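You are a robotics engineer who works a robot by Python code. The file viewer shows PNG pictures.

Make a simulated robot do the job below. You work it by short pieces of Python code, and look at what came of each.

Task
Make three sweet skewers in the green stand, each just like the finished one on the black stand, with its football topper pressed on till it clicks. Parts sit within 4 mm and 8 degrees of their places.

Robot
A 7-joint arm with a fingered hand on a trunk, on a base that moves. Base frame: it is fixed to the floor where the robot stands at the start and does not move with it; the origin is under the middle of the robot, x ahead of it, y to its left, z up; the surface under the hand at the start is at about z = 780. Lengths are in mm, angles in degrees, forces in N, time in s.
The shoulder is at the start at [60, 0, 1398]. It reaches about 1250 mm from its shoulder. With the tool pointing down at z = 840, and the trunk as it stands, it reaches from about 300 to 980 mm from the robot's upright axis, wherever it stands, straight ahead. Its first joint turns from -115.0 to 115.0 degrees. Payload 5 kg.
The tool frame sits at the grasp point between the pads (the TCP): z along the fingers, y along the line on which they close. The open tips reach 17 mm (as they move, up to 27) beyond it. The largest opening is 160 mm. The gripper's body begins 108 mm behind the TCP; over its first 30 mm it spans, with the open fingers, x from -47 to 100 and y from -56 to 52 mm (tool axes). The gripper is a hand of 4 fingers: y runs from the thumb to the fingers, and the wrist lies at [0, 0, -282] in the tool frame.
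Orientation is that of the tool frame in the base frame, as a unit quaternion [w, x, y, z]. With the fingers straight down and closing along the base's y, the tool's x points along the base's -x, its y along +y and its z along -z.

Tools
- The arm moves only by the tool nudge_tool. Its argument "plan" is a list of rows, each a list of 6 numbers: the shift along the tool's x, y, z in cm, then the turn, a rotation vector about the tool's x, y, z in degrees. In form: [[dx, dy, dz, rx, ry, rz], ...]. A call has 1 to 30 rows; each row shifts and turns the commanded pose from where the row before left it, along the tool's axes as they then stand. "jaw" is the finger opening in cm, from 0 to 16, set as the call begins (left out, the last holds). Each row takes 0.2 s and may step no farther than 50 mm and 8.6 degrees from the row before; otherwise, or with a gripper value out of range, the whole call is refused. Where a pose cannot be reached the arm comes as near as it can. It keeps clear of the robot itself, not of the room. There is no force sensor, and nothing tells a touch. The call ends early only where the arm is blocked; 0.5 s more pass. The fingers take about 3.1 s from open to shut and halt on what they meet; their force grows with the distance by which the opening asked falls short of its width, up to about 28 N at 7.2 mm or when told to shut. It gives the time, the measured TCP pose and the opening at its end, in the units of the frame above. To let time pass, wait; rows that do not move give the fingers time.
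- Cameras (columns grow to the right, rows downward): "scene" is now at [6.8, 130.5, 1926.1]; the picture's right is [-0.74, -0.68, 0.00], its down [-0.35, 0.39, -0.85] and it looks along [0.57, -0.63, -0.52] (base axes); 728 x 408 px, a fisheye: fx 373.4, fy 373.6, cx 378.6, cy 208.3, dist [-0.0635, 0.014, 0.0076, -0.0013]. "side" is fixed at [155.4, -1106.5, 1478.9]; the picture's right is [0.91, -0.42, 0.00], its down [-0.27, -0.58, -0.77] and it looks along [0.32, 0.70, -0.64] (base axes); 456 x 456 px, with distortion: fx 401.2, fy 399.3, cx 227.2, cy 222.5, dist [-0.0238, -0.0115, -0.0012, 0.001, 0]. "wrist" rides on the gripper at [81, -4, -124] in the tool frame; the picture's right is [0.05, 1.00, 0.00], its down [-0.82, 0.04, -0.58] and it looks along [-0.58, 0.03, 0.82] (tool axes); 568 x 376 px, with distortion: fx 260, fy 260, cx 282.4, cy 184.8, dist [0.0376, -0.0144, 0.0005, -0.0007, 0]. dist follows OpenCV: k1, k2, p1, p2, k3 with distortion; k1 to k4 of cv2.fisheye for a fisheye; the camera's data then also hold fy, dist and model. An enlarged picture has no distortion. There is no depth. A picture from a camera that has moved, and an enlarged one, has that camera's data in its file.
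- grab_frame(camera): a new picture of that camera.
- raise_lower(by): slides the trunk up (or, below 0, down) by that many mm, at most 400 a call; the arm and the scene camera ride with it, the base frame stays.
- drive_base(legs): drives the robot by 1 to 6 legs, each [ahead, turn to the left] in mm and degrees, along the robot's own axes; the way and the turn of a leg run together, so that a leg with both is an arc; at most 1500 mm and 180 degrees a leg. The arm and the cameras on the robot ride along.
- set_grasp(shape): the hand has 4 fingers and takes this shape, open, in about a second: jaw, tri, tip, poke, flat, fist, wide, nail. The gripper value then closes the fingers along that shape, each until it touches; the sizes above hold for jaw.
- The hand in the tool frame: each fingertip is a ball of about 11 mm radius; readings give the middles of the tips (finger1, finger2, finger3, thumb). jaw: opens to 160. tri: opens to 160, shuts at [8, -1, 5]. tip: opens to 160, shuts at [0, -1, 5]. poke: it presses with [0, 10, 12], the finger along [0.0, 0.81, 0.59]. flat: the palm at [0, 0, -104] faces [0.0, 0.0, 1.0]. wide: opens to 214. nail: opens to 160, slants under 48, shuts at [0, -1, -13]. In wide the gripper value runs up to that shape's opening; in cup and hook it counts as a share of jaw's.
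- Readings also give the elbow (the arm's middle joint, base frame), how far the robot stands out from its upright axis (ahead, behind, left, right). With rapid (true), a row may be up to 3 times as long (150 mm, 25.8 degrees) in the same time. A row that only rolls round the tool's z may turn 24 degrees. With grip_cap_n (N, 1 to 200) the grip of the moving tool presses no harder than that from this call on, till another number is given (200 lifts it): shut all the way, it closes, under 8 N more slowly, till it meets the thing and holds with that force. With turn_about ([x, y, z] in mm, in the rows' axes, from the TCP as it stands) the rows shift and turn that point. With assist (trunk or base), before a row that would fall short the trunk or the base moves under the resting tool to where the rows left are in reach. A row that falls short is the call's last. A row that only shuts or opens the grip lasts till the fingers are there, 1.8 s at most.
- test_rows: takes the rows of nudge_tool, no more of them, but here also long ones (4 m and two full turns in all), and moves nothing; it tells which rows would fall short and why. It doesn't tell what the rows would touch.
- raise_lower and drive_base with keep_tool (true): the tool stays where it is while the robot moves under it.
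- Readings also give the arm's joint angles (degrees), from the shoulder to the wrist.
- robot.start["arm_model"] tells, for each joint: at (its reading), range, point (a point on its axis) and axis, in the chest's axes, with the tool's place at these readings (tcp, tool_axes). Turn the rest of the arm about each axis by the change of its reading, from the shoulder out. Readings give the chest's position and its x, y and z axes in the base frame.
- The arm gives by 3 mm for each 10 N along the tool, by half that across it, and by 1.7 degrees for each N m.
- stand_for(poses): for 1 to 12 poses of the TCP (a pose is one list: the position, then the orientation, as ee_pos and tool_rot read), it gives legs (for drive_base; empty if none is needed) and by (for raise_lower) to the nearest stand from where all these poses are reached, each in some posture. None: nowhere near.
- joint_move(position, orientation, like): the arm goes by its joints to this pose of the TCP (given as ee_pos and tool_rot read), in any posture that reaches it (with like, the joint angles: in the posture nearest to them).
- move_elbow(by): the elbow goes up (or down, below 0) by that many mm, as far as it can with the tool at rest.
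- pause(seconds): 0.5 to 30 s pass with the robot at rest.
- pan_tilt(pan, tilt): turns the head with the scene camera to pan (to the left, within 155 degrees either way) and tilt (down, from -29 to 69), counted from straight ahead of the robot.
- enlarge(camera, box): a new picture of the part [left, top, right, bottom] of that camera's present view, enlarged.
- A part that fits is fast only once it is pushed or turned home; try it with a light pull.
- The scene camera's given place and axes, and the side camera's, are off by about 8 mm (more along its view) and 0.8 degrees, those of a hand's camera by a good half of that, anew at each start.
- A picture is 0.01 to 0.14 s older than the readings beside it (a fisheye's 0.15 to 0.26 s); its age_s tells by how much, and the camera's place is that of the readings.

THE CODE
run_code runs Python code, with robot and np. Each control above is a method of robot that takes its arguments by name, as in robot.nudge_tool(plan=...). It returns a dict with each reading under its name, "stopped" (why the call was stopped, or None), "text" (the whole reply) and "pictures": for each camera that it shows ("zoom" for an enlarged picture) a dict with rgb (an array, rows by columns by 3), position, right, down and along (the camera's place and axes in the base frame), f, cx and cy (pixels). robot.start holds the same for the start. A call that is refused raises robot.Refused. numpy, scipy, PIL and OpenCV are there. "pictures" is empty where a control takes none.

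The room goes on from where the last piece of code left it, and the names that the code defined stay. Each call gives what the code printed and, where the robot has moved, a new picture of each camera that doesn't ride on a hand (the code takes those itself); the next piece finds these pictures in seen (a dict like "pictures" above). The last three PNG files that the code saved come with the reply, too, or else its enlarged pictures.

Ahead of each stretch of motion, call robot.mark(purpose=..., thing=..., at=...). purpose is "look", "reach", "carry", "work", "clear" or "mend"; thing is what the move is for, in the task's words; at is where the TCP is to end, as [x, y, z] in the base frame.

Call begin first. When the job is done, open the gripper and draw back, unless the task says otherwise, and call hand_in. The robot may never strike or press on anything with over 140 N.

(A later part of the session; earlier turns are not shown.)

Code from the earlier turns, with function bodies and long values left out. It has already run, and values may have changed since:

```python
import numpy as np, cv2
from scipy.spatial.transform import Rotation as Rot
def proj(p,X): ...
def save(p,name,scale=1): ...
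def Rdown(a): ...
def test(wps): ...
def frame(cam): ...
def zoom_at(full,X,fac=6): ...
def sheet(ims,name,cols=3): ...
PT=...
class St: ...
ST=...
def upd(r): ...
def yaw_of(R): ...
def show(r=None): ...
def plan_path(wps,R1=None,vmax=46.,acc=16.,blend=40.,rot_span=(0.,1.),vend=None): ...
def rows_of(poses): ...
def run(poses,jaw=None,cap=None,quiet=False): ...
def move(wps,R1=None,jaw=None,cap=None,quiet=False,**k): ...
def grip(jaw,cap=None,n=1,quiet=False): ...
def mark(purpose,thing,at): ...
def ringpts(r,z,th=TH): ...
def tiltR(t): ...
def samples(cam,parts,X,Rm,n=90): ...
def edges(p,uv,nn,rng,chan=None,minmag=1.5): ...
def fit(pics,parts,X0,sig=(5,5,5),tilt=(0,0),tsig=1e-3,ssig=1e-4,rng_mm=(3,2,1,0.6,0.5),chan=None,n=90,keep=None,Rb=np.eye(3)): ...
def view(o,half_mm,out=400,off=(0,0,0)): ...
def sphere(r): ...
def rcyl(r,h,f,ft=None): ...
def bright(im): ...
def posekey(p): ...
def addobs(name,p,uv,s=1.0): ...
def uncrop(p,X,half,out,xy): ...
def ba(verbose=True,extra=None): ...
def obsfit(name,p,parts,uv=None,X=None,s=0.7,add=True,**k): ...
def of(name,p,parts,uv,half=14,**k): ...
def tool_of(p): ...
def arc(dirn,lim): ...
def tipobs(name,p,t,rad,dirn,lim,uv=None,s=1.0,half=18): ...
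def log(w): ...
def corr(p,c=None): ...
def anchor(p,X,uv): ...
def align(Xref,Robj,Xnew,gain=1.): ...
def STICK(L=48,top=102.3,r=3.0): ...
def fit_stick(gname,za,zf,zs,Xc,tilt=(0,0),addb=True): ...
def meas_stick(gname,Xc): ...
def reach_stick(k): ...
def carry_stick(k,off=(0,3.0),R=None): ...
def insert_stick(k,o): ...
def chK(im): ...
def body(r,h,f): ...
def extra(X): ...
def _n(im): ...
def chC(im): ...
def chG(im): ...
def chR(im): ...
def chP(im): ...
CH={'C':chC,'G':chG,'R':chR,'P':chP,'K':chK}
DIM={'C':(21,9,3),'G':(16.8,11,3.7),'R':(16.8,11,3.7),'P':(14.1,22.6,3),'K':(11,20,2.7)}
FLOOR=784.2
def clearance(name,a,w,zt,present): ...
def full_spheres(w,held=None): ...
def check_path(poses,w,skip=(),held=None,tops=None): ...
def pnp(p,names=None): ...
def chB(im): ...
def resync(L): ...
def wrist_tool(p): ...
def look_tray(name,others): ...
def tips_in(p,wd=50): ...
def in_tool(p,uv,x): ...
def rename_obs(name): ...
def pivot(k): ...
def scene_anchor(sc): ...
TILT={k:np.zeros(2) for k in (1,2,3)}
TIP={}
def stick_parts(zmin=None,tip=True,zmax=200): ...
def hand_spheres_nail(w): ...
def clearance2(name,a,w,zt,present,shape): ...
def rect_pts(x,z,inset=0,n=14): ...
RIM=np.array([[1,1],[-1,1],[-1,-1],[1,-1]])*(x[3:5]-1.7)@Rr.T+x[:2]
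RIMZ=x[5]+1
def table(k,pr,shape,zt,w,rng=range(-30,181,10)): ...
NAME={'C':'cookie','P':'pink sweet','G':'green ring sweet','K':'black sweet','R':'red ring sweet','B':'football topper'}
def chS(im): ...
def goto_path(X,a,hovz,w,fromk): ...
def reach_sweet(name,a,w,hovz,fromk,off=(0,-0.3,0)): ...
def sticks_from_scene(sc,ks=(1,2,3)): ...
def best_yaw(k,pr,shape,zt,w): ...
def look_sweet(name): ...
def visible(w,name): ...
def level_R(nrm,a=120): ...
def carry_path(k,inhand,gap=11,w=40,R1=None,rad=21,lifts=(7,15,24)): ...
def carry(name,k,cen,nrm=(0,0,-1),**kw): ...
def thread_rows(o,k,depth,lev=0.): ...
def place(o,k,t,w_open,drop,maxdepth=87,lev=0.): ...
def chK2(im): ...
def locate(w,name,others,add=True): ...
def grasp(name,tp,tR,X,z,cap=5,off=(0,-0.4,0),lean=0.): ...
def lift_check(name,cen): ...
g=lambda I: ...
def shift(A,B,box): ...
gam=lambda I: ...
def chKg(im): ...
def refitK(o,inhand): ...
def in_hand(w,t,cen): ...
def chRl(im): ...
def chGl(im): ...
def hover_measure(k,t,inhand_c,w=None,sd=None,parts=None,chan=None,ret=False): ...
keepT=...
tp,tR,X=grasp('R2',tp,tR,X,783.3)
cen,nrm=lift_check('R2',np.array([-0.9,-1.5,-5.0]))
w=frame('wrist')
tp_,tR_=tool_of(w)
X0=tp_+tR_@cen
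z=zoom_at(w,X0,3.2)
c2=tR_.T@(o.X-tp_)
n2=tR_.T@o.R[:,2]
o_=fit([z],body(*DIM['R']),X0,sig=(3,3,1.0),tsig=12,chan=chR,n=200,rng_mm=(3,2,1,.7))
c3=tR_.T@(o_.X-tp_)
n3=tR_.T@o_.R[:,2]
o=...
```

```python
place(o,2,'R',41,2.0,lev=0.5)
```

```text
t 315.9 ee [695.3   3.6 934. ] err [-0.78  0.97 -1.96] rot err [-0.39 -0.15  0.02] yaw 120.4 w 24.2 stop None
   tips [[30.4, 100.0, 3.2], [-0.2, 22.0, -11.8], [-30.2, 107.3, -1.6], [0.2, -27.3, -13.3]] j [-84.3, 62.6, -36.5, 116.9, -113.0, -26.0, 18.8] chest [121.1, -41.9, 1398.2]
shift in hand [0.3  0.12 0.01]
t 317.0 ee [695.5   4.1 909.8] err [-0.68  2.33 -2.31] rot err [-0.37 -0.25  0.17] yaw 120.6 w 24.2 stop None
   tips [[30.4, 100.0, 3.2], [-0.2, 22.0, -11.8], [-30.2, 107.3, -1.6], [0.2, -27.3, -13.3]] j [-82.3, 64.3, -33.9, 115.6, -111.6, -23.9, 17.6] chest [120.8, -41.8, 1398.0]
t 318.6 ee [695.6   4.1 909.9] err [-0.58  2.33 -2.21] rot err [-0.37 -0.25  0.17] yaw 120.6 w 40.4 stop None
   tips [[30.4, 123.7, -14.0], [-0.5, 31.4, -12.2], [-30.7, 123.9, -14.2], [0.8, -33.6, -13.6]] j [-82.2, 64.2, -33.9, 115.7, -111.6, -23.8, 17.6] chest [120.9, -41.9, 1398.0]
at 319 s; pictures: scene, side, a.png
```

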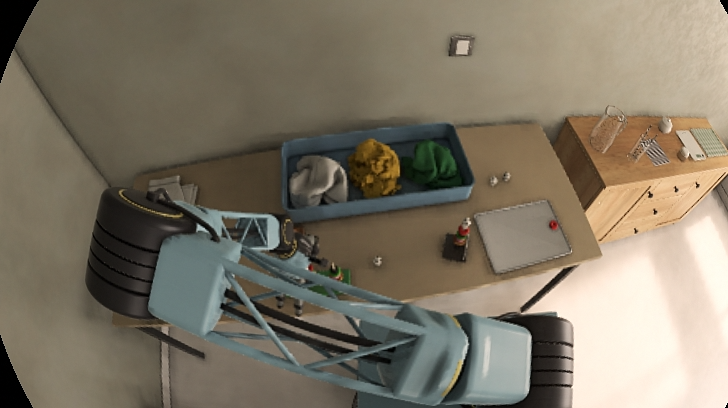

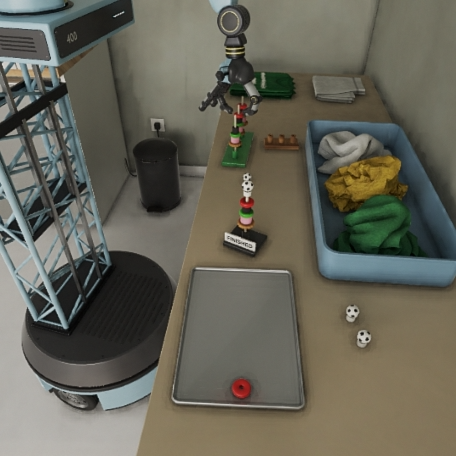

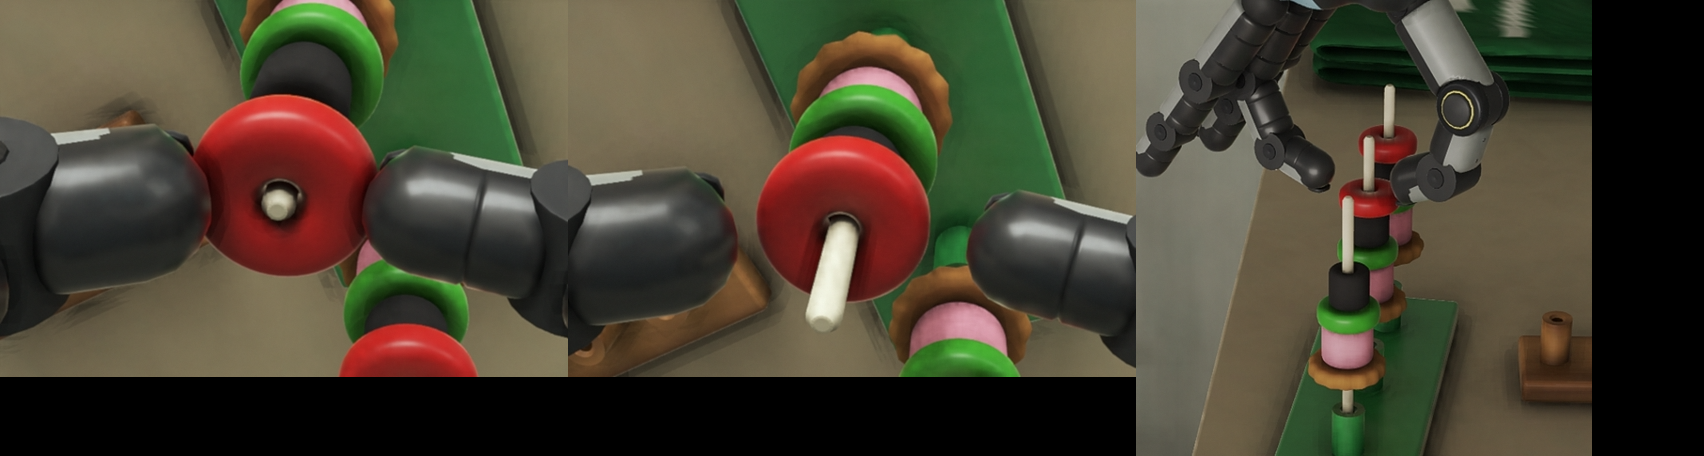

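```python
def sph_open(w):
    S=[]
    def seg(a,b,ra,rb,n=7):
        for t in np.linspace(0,1,n): S.append(np.r_[np.array(a)*(1-t)+np.array(b)*t,ra*(1-t)+rb*t])
    e=(w-48)/2
    seg([0,34.3+e,-11.6],[0,56+e,-26],10.7,12.5); seg([0,-36.6-e,-12.8],[0,-57-e,-25],12.6,14.5)
    for x in (30,-30): seg([x,124,-14.3],[x,108,-37],11,13)
    return np.array(S)
def rimclear(P,R,w):
    S=sph_open(w); C=P+S[:,:3]@R.T; D=np.full(len(S),1e9)
    for i in range(4):
        A,B=RIM[i],RIM[(i+1)%4]
        t=np.clip((C[:,:2]-A)@(B-A)/np.sum((B-A)**2),0,1); dr=np.linalg.norm(C[:,:2]-(A+t[:,None]*(B-A)),axis=1)
        D=np.minimum(D,np.hypot(dr,C[:,2]-(RIMZ-1.8))-1.8-S[:,3])
    fl=(C[14:,2]-S[14:,3]-FLOOR).min()
    return D[:7].min(),D[7:14].min(),D[14:].min(),fl
res=[]
for a in range(100,135,1):
    for ly in (-5,-4,-3,-2,0,2,3,4,5):
        for lx in (0,-0.7):
            R=Rdown(a)@Rot.from_rotvec(np.radians([lx,ly,0])).as_matrix(); c=rimclear(np.r_[PT['R3'][:2],784.3],R,33)
            res.append((round(min(c),1),a,ly,lx,np.round(c,1)))
for r in sorted(res,key=lambda r:-r[0])[:8]: print(r)
for r in res:
    if r[2]==0 and r[3]==0 and r[1]%3==0: print(r)
sd=frame('side'); zs=zoom_at(sd,PT['R3']); im=zs['rgb'].copy(); c=corr(zs)
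for i in range(4):
    A,B=RIM[i],RIM[(i+1)%4]
    for t in np.linspace(0,1,120):
        u,v=proj(c,np.r_[A+t*(B-A),RIMZ-1.5]); 
        if 0<u<456 and 0<v<456: cv2.circle(im,(int(u),int(v)),1,(255,255,0),-1)
u,v=proj(c,PT['R3']); cv2.circle(im,(int(u),int(v)),2,(0,255,255),-1)
sheet([cv2.resize(im,None,fx=2,fy=2)],'a.png')
```

```text
(np.float64(2.2), 119, 5, -0.7, array([34.6,  2.2,  2.5,  2.2]))
(np.float64(2.2), 120, 5, -0.7, array([34.3,  2.5,  2.3,  2.2]))
(np.float64(2.2), 132, 5, -0.7, array([29.5,  7.8,  2.2,  2.2]))
(np.float64(2.2), 133, 5, -0.7, array([29.1,  8.3,  2.3,  2.2]))
(np.float64(2.2), 134, 5, -0.7, array([28.6,  8.8,  2.3,  2.2]))
(np.float64(2.1), 121, 5, -0.7, array([33.9,  2.9,  2.1,  2.2]))
(np.float64(2.1), 130, 5, -0.7, array([30.3,  6.9,  2.1,  2.2]))
(np.float64(2.1), 131, 5, -0.7, array([29.9,  7.3,  2.1,  2.2]))
(np.float64(-2.3), 102, 0, 0, array([39.6, -2.3, 11.1,  3.4]))
(np.float64(-1.8), 105, 0, 0, array([38.7, -1.8,  7.7,  3.4]))
(np.float64(-1.2), 108, 0, 0, array([37.7, -1.2,  4.7,  3.4]))
(np.float64(-0.5), 111, 0, 0, array([36.7, -0.5,  2.2,  3.4]))
(np.float64(0.2), 114, 0, 0, array([35.7,  0.4,  0.2,  3.4]))
(np.float64(-1.1), 117, 0, 0, array([34.6,  1.2, -1.1,  3.4]))
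(np.float64(-1.9), 120, 0, 0, array([33.4,  2.2, -1.9,  3.4]))
(np.float64(-2.2), 123, 0, 0, array([32.3,  3.3, -2.2,  3.4]))
(np.float64(-2.1), 126, 0, 0, array([31. ,  4.4, -2.1,  3.4]))
(np.float64(-1.8), 129, 0, 0, array([29.8,  5.7, -1.8,  3.4]))
(np.float64(-1.5), 132, 0, 0, array([28.5,  7.1, -1.5,  3.4]))
at 319 s; pictures: a.png
```

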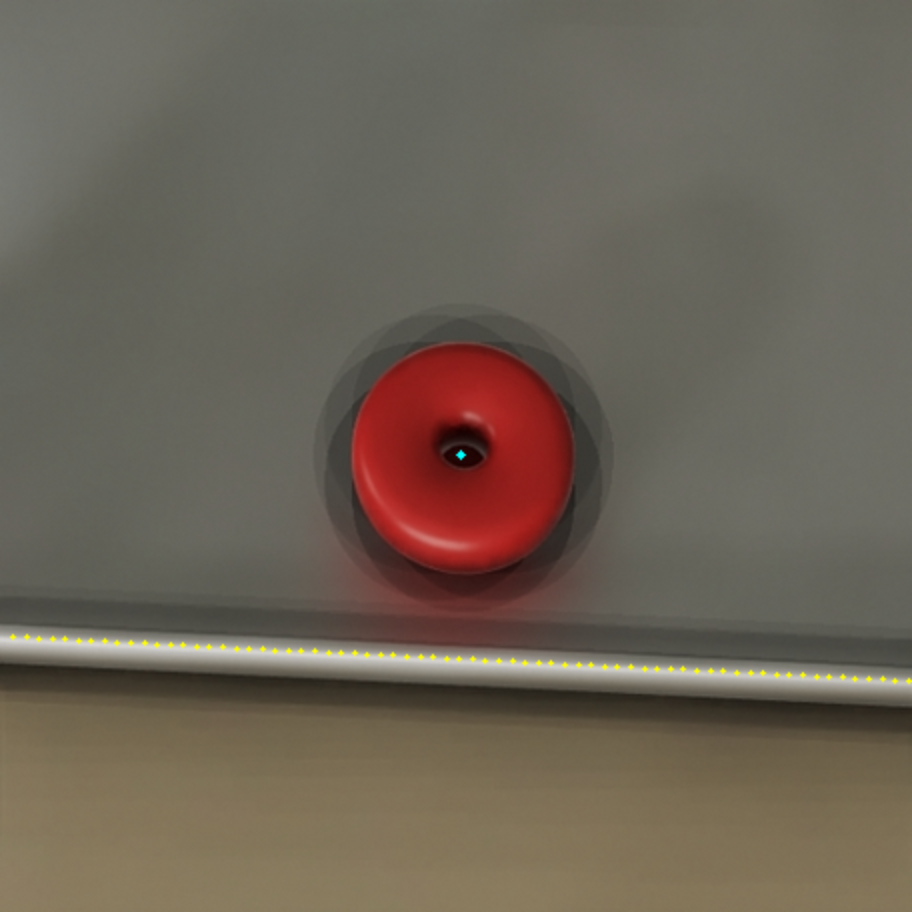

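```python
def goto_path(X,a,hovz,w,fromk,R1=None):
    p0=ST.cp.copy(); u=X[:2]-p0[:2]; u/=np.linalg.norm(u); hov=np.r_[X[:2],hovz]; R1=Rdown(a) if R1 is None else R1
    for d in (150,120,90,60,30,0):
        for zc in (1008,1020):
            poses=plan_path([np.r_[p0[:2],zc],np.r_[X[:2]-u*d,zc],np.r_[X[:2],hovz+60],hov],R1,blend=[38,130,45],vmax=48,acc=14,vend=9,rot_span=(0.17,0.8))
            ck=check_path(poses,w,skip=(fromk,))
            if min(ck['sample'],ck['bstand'])>=16: print(len(poses),'rows; lead',d,zc,ck); return poses,hov
    raise RuntimeError(str(ck))
R3R=Rdown(120)@Rot.from_rotvec(np.radians([-0.6,4,0])).as_matrix()
print(rimclear(np.r_[PT['R3'][:2],784.3],R3R,34))
poses,hov=goto_path(PT['R3']-R3R@np.array([0,-0.3,-5.3]),120,803,34,2,R1=R3R)
r=robot.test_rows(plan=rows_of(poses+[(hov-[0,0,19],R3R)])); print(r['text'][:400])
if 'every row' in r['text']:
    mark('reach',NAME['R'],hov); run(poses,jaw=34); tp,tR,X=look_sweet('R3')
    sc=frame('scene'); keepT=(dict(TIP),dict(TILT),ST.zc); sheet(sticks_from_scene(sc),'c.png')
```

```text
(np.float64(34.36167556147481), np.float64(2.2631775761671236), np.float64(1.524860971155153), np.float64(2.569173215709611))
26 rows; lead 150 1008 {'sample': 37, 'bstand': 173, 'stick1': 46, 'stack1': 38, 'stick3': 47, 'stack3': 35}
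every row is in reach
fingertips at the last pose, as now bent (base frame): [[240.0, -703.0, 803.0], [312.0, -768.0, 798.0], [292.0, -673.0, 798.0], [345.0, -824.0, 800.0]]
t 324.3 ee [ 327.1 -795.2  805.3] err [ 1.14 -0.75  2.3 ] rot err [-0.33 -0.09  0.17] yaw 120.1 w 34.1 stop None
   tips [[29.3, 124.6, -14.8], [-0.8, 27.8, -10.9], [-29.7, 124.6, -14.8], [-0.5, -30.4, -13.9]] j [9.9, 84.9, -41.2, 79.9, -112.1, -40.4, -56.6] chest [120.4, -42.3, 1398.5]
others []
true-cmd [ 0.93 -2.17  2.99] rot [-0.23  0.07  0.22] R3 [ 326.46 -794.49  789.95] moved [0.01 0.08 0.  ] in tool [-1.88  1.93 15.96] scale 1.006
stick 1 tilt [-0.55  1.02] tip [656.64 -59.45 944.86] [(68, 85, 0.53)]
stick 2 tilt [-0.14  1.97] tip [699.51   4.91 944.85] [(69, 69, 0.21)]
stick 3 tilt [-0.65  0.42] tip [740.33  63.4  944.92] [(70, 70, 0.27)]
at 324 s; pictures: scene, side, a.png, b.png, c.png
```

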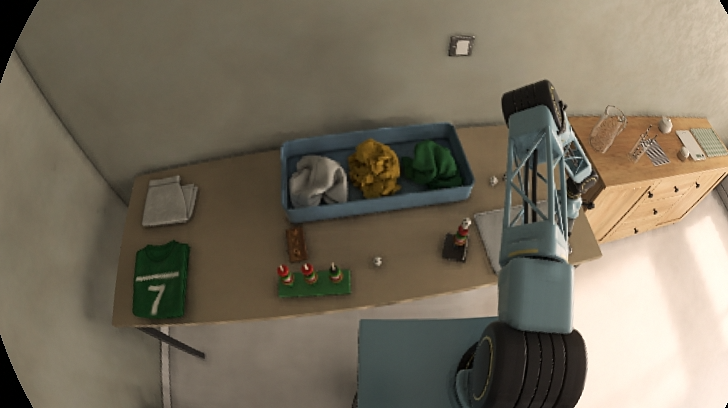

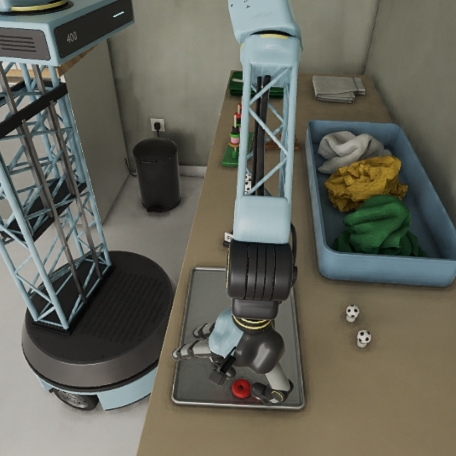

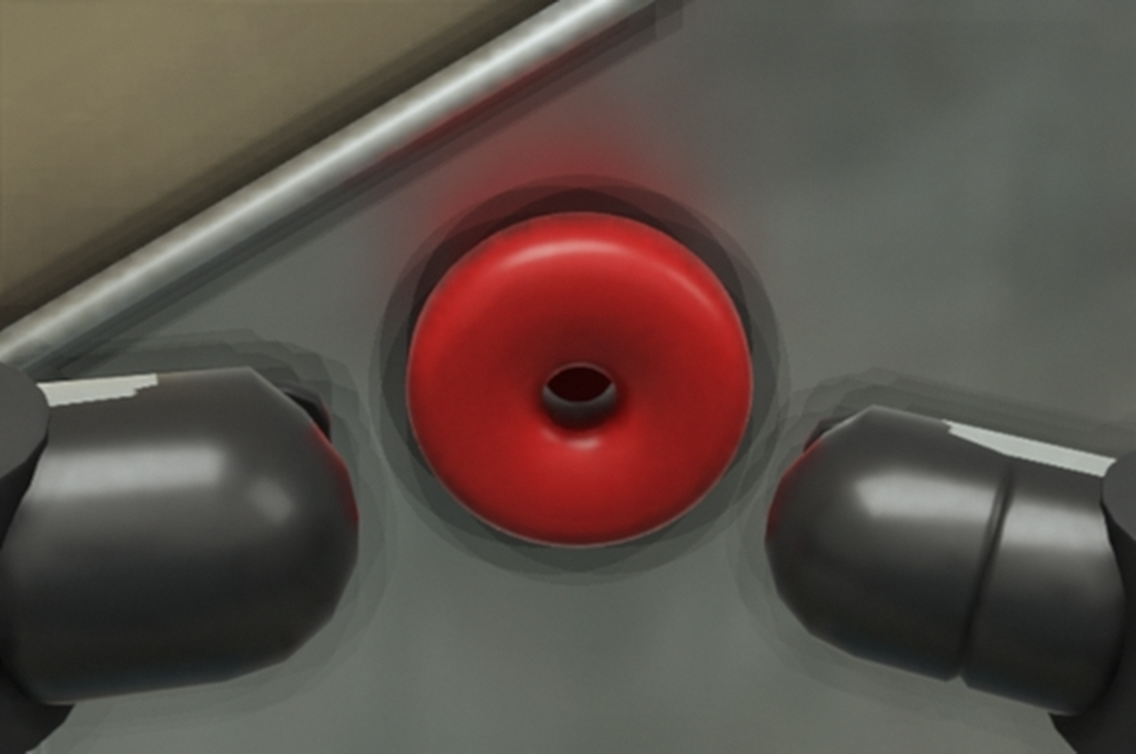

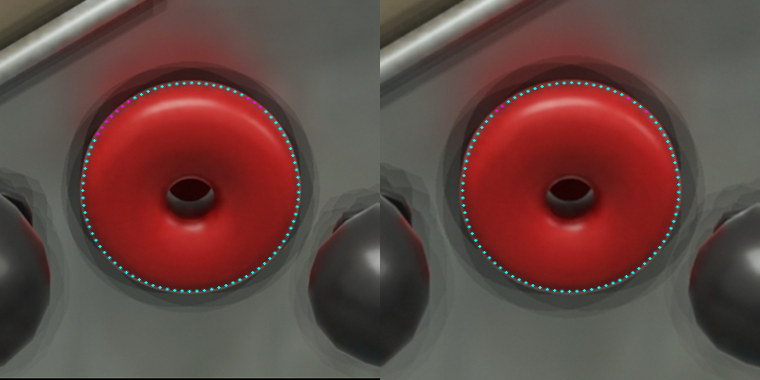

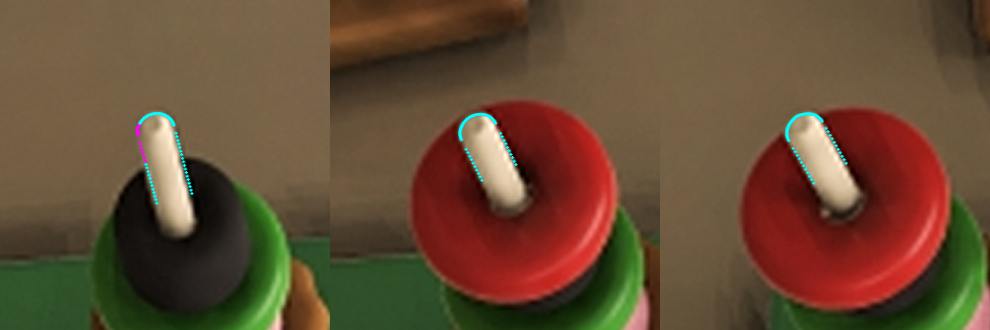

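```python
tp,tR,X=grasp('R3',tp,tR,X,783.7,off=(0.2,-0.6,-5.3))
save(zoom_at(frame('side'),PT['R3']+[-20,20,5],3),'c.png',2)
```

```text
t 325.6 ee [ 326.5 -792.9  784.2] err [ 1.45 -1.04  3.49] rot err [-0.33 -0.09  0.17] yaw 120.1 w 34.0 stop None
   tips [[29.3, 124.6, -14.8], [0.6, 26.7, -10.9], [-29.7, 124.6, -14.8], [-0.5, -30.4, -13.9]] j [10.4, 86.8, -40.4, 78.6, -111.3, -39.4, -56.7] chest [120.6, -42.2, 1398.5]
t 326.3 ee [ 326.8 -793.1  784.2] err [ 1.75 -1.24  3.49] rot err [-0.44 -0.12  0.17] yaw 120.2 w 28.7 stop None
   tips [[29.3, 124.6, -14.8], [-0.4, 24.0, -11.4], [-29.8, 123.7, -13.6], [0.0, -27.6, -14.1]] j [10.5, 86.7, -40.3, 78.7, -111.1, -39.2, -56.9] chest [120.6, -42.2, 1398.4]
true-cmd [ 1.61 -1.6   3.52] rot [-0.43 -0.03  0.31] R3 [ 326.52 -793.93  789.95] moved [0.06 0.65 0.  ] in tool [ 0.77 -0.3  -5.68] scale 0.954
at 326 s; pictures: scene, side, a.png, b.png, c.png
```

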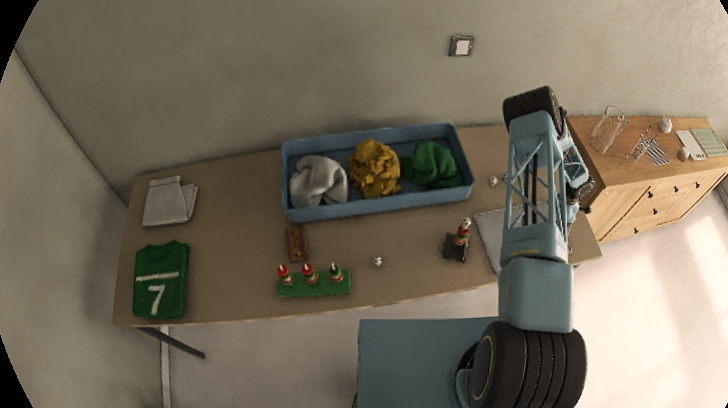

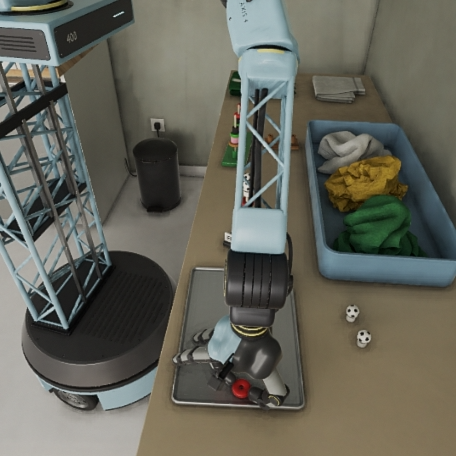

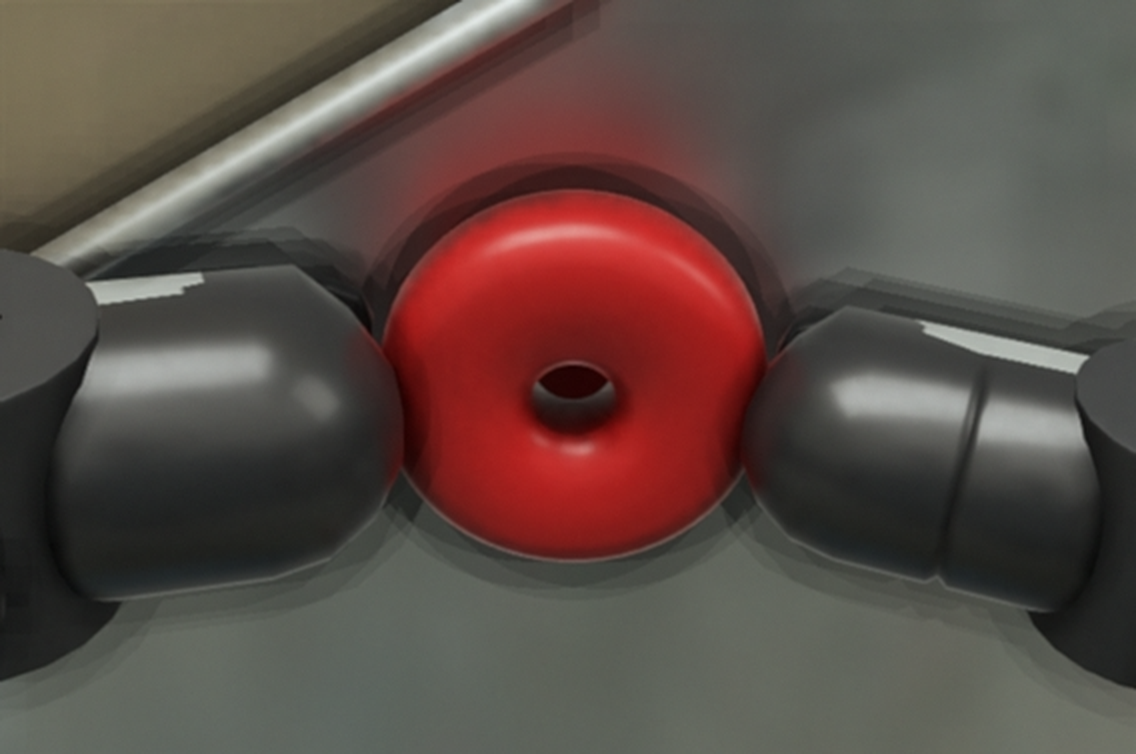

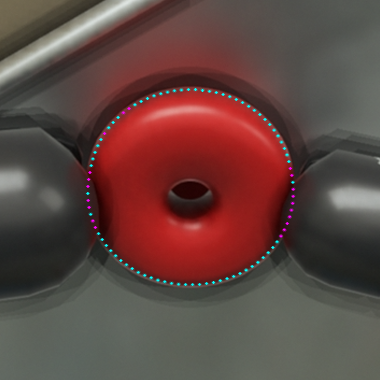

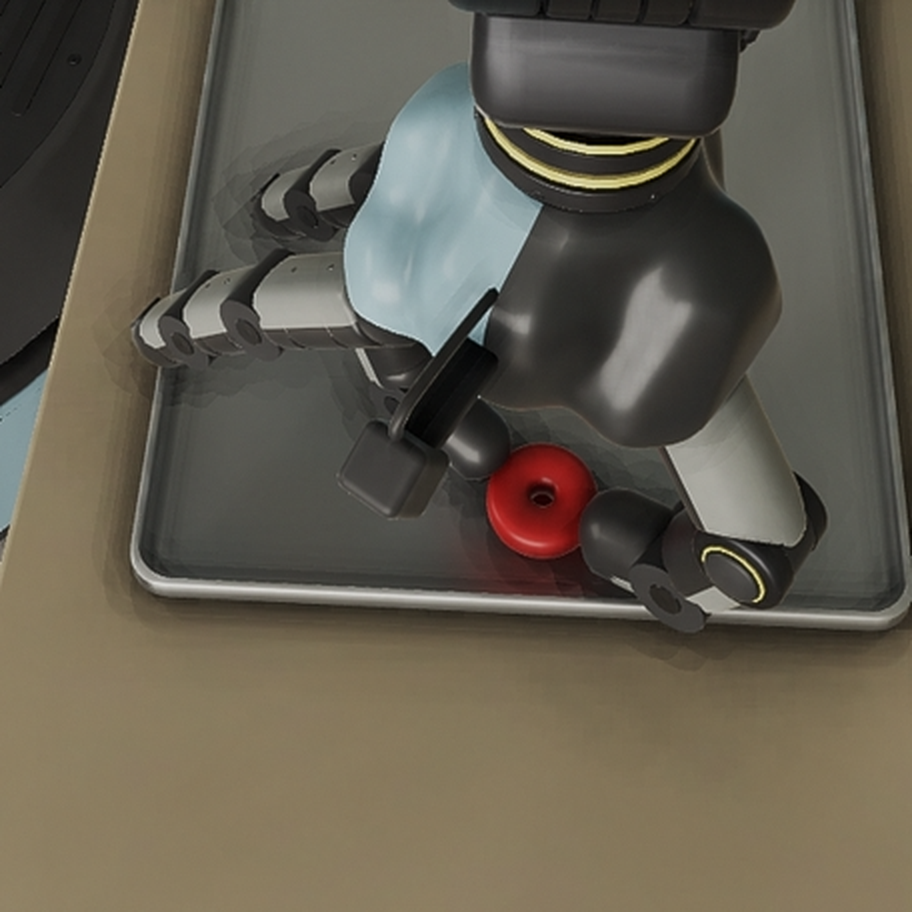

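```python
run([(ST.cp,ST.cR)]*3)
w=frame('wrist'); save(zoom_at(w,PT['R3'],3.2),'a.png',2)
```

```text
t 327.4 ee [ 326.4 -791.9  785.1] err [ 1.35 -0.04  4.39] rot err [0.69 0.53 0.13] yaw 120.1 w 25.9 stop None
   tips [[29.9, 111.7, -4.7], [-0.2, 22.7, -10.9], [-29.1, 114.8, -7.0], [-0.1, -27.1, -14.3]] j [10.1, 87.2, -41.3, 77.8, -112.5, -41.0, -55.0] chest [120.5, -41.9, 1398.5]
at 327 s; pictures: scene, side, a.png
```

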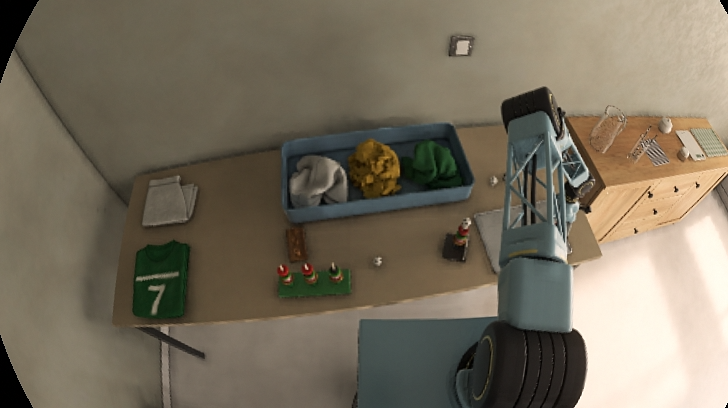

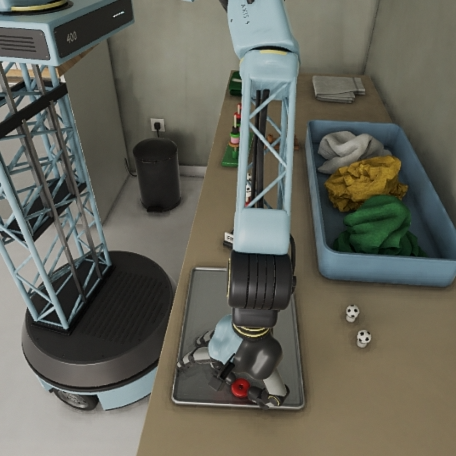

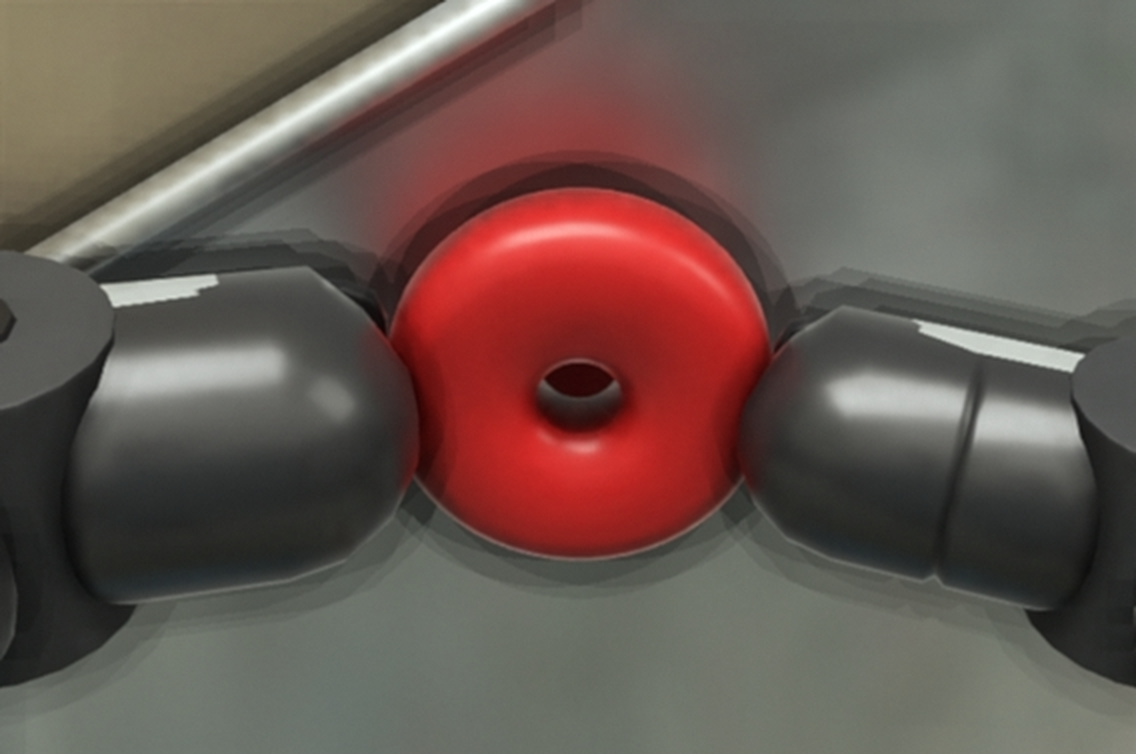

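```python
CH['R']=chRl
cen,nrm=lift_check('R3',np.array([0.3,-0.8,-5.2]))
```

```text
t 328.5 ee [ 327.2 -792.9  805.9] err [ 2.15 -1.04  1.19] rot err [-0.33 -0.09  0.17] yaw 120.1 w 24.6 stop None
   tips [[29.9, 105.5, -0.7], [-0.2, 22.9, -12.9], [-29.8, 106.0, -0.3], [0.1, -26.3, -13.0]] j [9.8, 84.7, -41.1, 80.5, -111.7, -40.2, -57.1] chest [120.7, -42.7, 1398.8]
in hand [ 0.77 -0.99 -2.32] normal [ 0.09  0.02 -1.  ] [(157, 200, 0.22)]
at 328 s; pictures: scene, side, b.png
```

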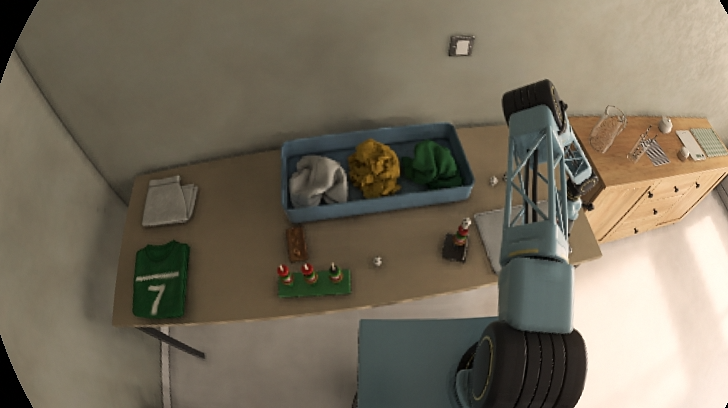

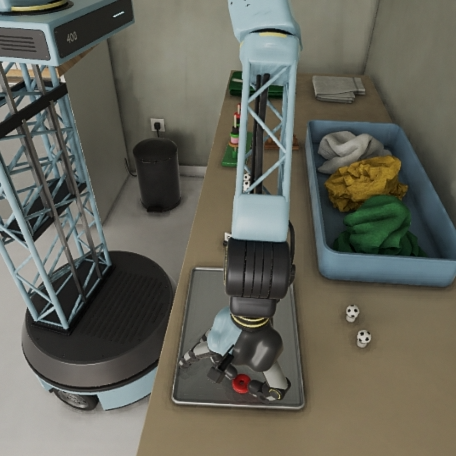

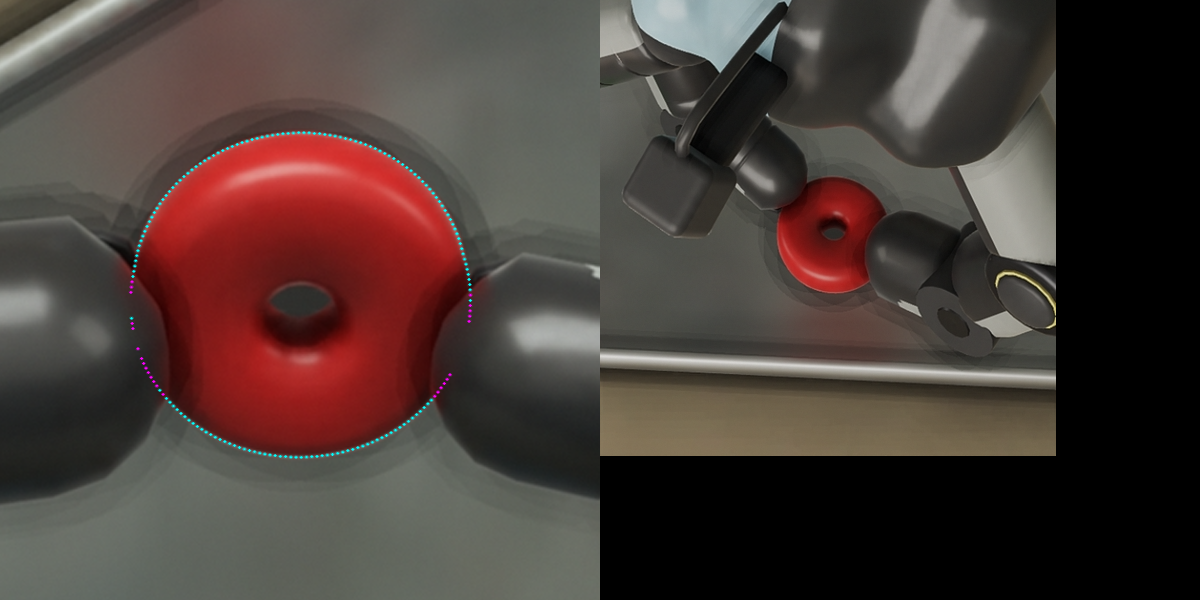

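```python
w=frame('wrist'); tp_,tR_=tool_of(w); X0=tp_+tR_@cen; z=zoom_at(w,X0,3.2)
o=fit([z],body(*DIM['R']),X0,sig=(3,3,1.0),tsig=12,chan=chRl,n=200,rng_mm=(3,2,1,.7)); c2=tR_.T@(o.X-tp_); n2=tR_.T@o.R[:,2]; print(c2,n2,o.stat)
if abs(n2[0]-nrm[0])<0.04 and abs(c2[2]-cen[2])<0.7:
    o=carry('R3',1,c2,nrm=n2,lifts=())
```

```text
[ 0.74 -0.99 -2.29] [ 0.09  0.02 -1.  ] [(157, 200, 0.24)]
24 rows; lead 130 1008 {'sample': 23, 'bstand': 164, 'stick2': 51, 'stack2': 51, 'stick3': 92, 'stack3': 83}
t 333.7 ee [657.5 -59.1 957.3] err [ 1.02  0.09 -2.33] rot err [-0.16  0.06 -0.06] yaw 119.9 w 22.3 stop None
   tips [[30.0, 101.5, 1.4], [0.5, 19.9, -11.4], [-29.3, 101.1, 2.2], [-0.3, -26.0, -13.5]] j [-73.9, 58.0, -35.7, 122.1, -110.2, -31.3, 3.6] chest [121.1, -42.2, 1398.6]
stick tilt [-0.71  1.28] tip [656.45 -58.83 944.39] vs head [-0.19  0.62 -0.47] [(51, 74, 0.25), (31, 35, 0.26)]
item off axis [ 0.41 -0.23 -0.  ] [(63, 90, 0.42)] [(87, 160, 0.5)] shift by item [-1.02  0.66 -0.08] by shaft [-1.35  0.71 -0.11]
wrist shift [0.53 1.13 0.  ] [(10, 17, 0.16)]
held [658.34 -59.49 958.58] in tool [ 0.86 -1.16 -2.16] tilt [1.33 0.48] [(120, 160, 0.33), (106, 160, 0.4)] hole-tip [ 1.76 -0.7   8.69]  true-cmd [ 1.81  1.07 -3.25]
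at 334 s; pictures: scene, side, a.png
```

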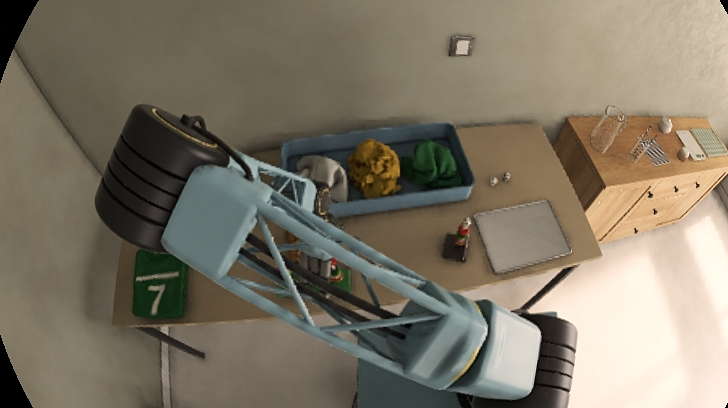

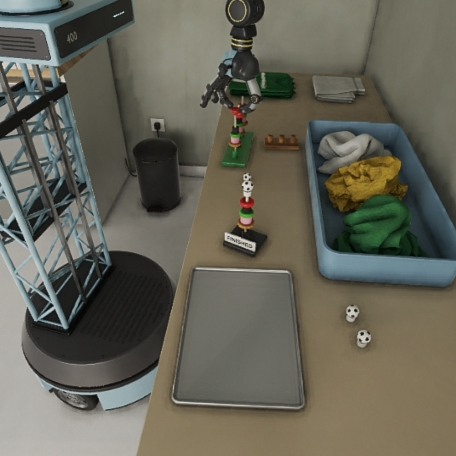

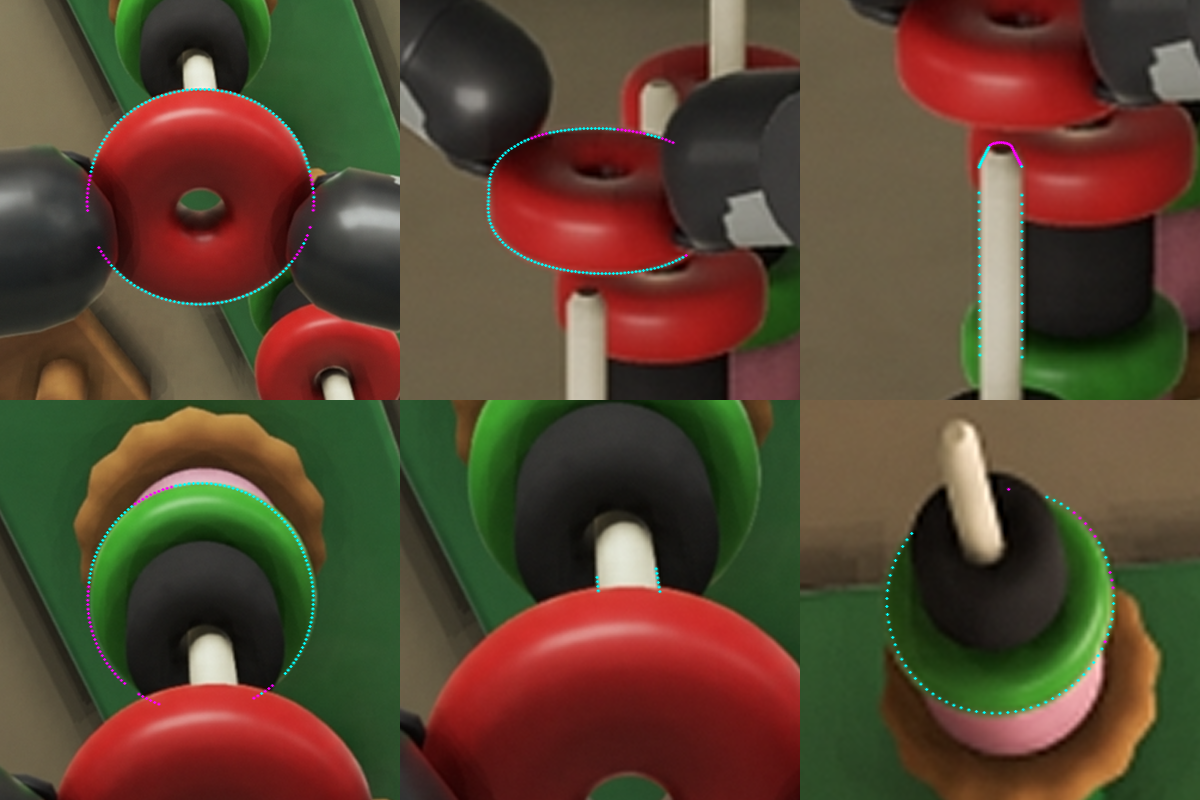

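```python
place(o,1,'R',41,1.8)
```

```text
t 335.3 ee [655.6 -58.4 936.4] err [ 0.74  0.39 -1.54] rot err [-0.15  0.06  0.19] yaw 120.1 w 22.3 stop None
   tips [[30.0, 101.5, 1.4], [0.5, 19.9, -11.4], [-29.3, 101.1, 2.2], [-0.3, -26.0, -13.5]] j [-72.4, 59.8, -33.6, 121.3, -107.6, -29.7, 1.4] chest [121.0, -42.2, 1398.6]
shift in hand [ 0.03 -0.03  0.  ]
t 336.4 ee [656.9 -59.3 911.2] err [ 1.79  0.05 -2.5 ] rot err [-0.26  0.03  0.31] yaw 120.2 w 22.3 stop None
   tips [[30.0, 101.5, 1.4], [0.5, 19.9, -11.4], [-29.3, 101.1, 2.2], [-0.3, -26.0, -13.5]] j [-70.9, 62.0, -31.5, 120.0, -105.2, -28.3, -0.5] chest [121.2, -43.9, 1396.5]
t 338.0 ee [656.4 -58.8 912. ] err [ 1.29  0.55 -1.7 ] rot err [-0.15  0.06  0.19] yaw 120.1 w 40.0 stop None
   tips [[29.9, 125.2, -14.9], [0.2, 31.1, -10.5], [-30.6, 124.6, -13.6], [0.0, -34.5, -14.0]] j [-70.8, 62.0, -31.5, 120.1, -105.0, -28.2, -0.7] chest [121.0, -43.9, 1396.5]
at 338 s; pictures: scene, side, a.png
```

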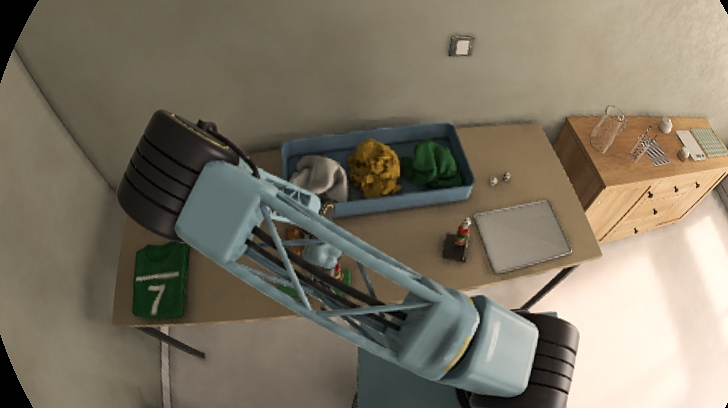

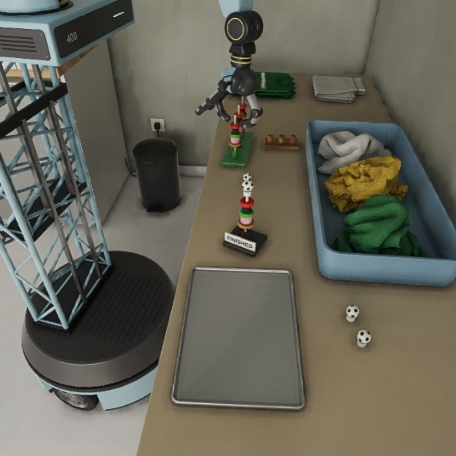

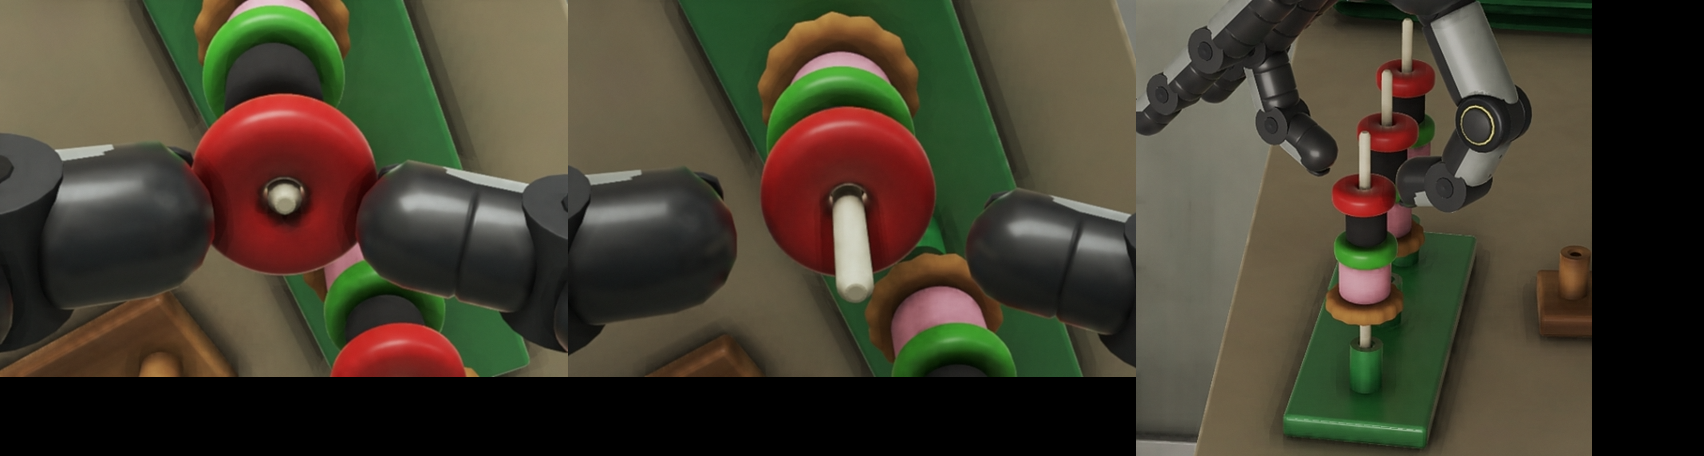

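```python
sd=frame('side')
zB=zoom_at(sd,(PT['B2']+PT['B3'])/2-[0,0,5]); zS=zoom_at(sd,np.r_[PT['BF'][:2],945])
sheet([cv2.resize(zB['rgb'],None,fx=2,fy=2,interpolation=cv2.INTER_CUBIC),cv2.resize(zS['rgb'],None,fx=2,fy=2,interpolation=cv2.INTER_CUBIC)],'a.png',2)
print(PT.keys())
```

```text
dict_keys(['g1', 'g2', 'g3', 's1', 's2', 's3', 'B1', 'c1', 'c2', 'c3', 'f2a', 'ta', 'f1b', 'f2b', 'f3b', 'tb', 'K1', 'P1', 'K2', 'G1', 'R1', 'K3', 'G2', 'R2', 'C1', 'P2', 'C2', 'C3', 'G3', 'R3', 'P3', 'B2', 'B3', 'BF', 'C3_0', 'h1'])
at 338 s; pictures: a.png
```

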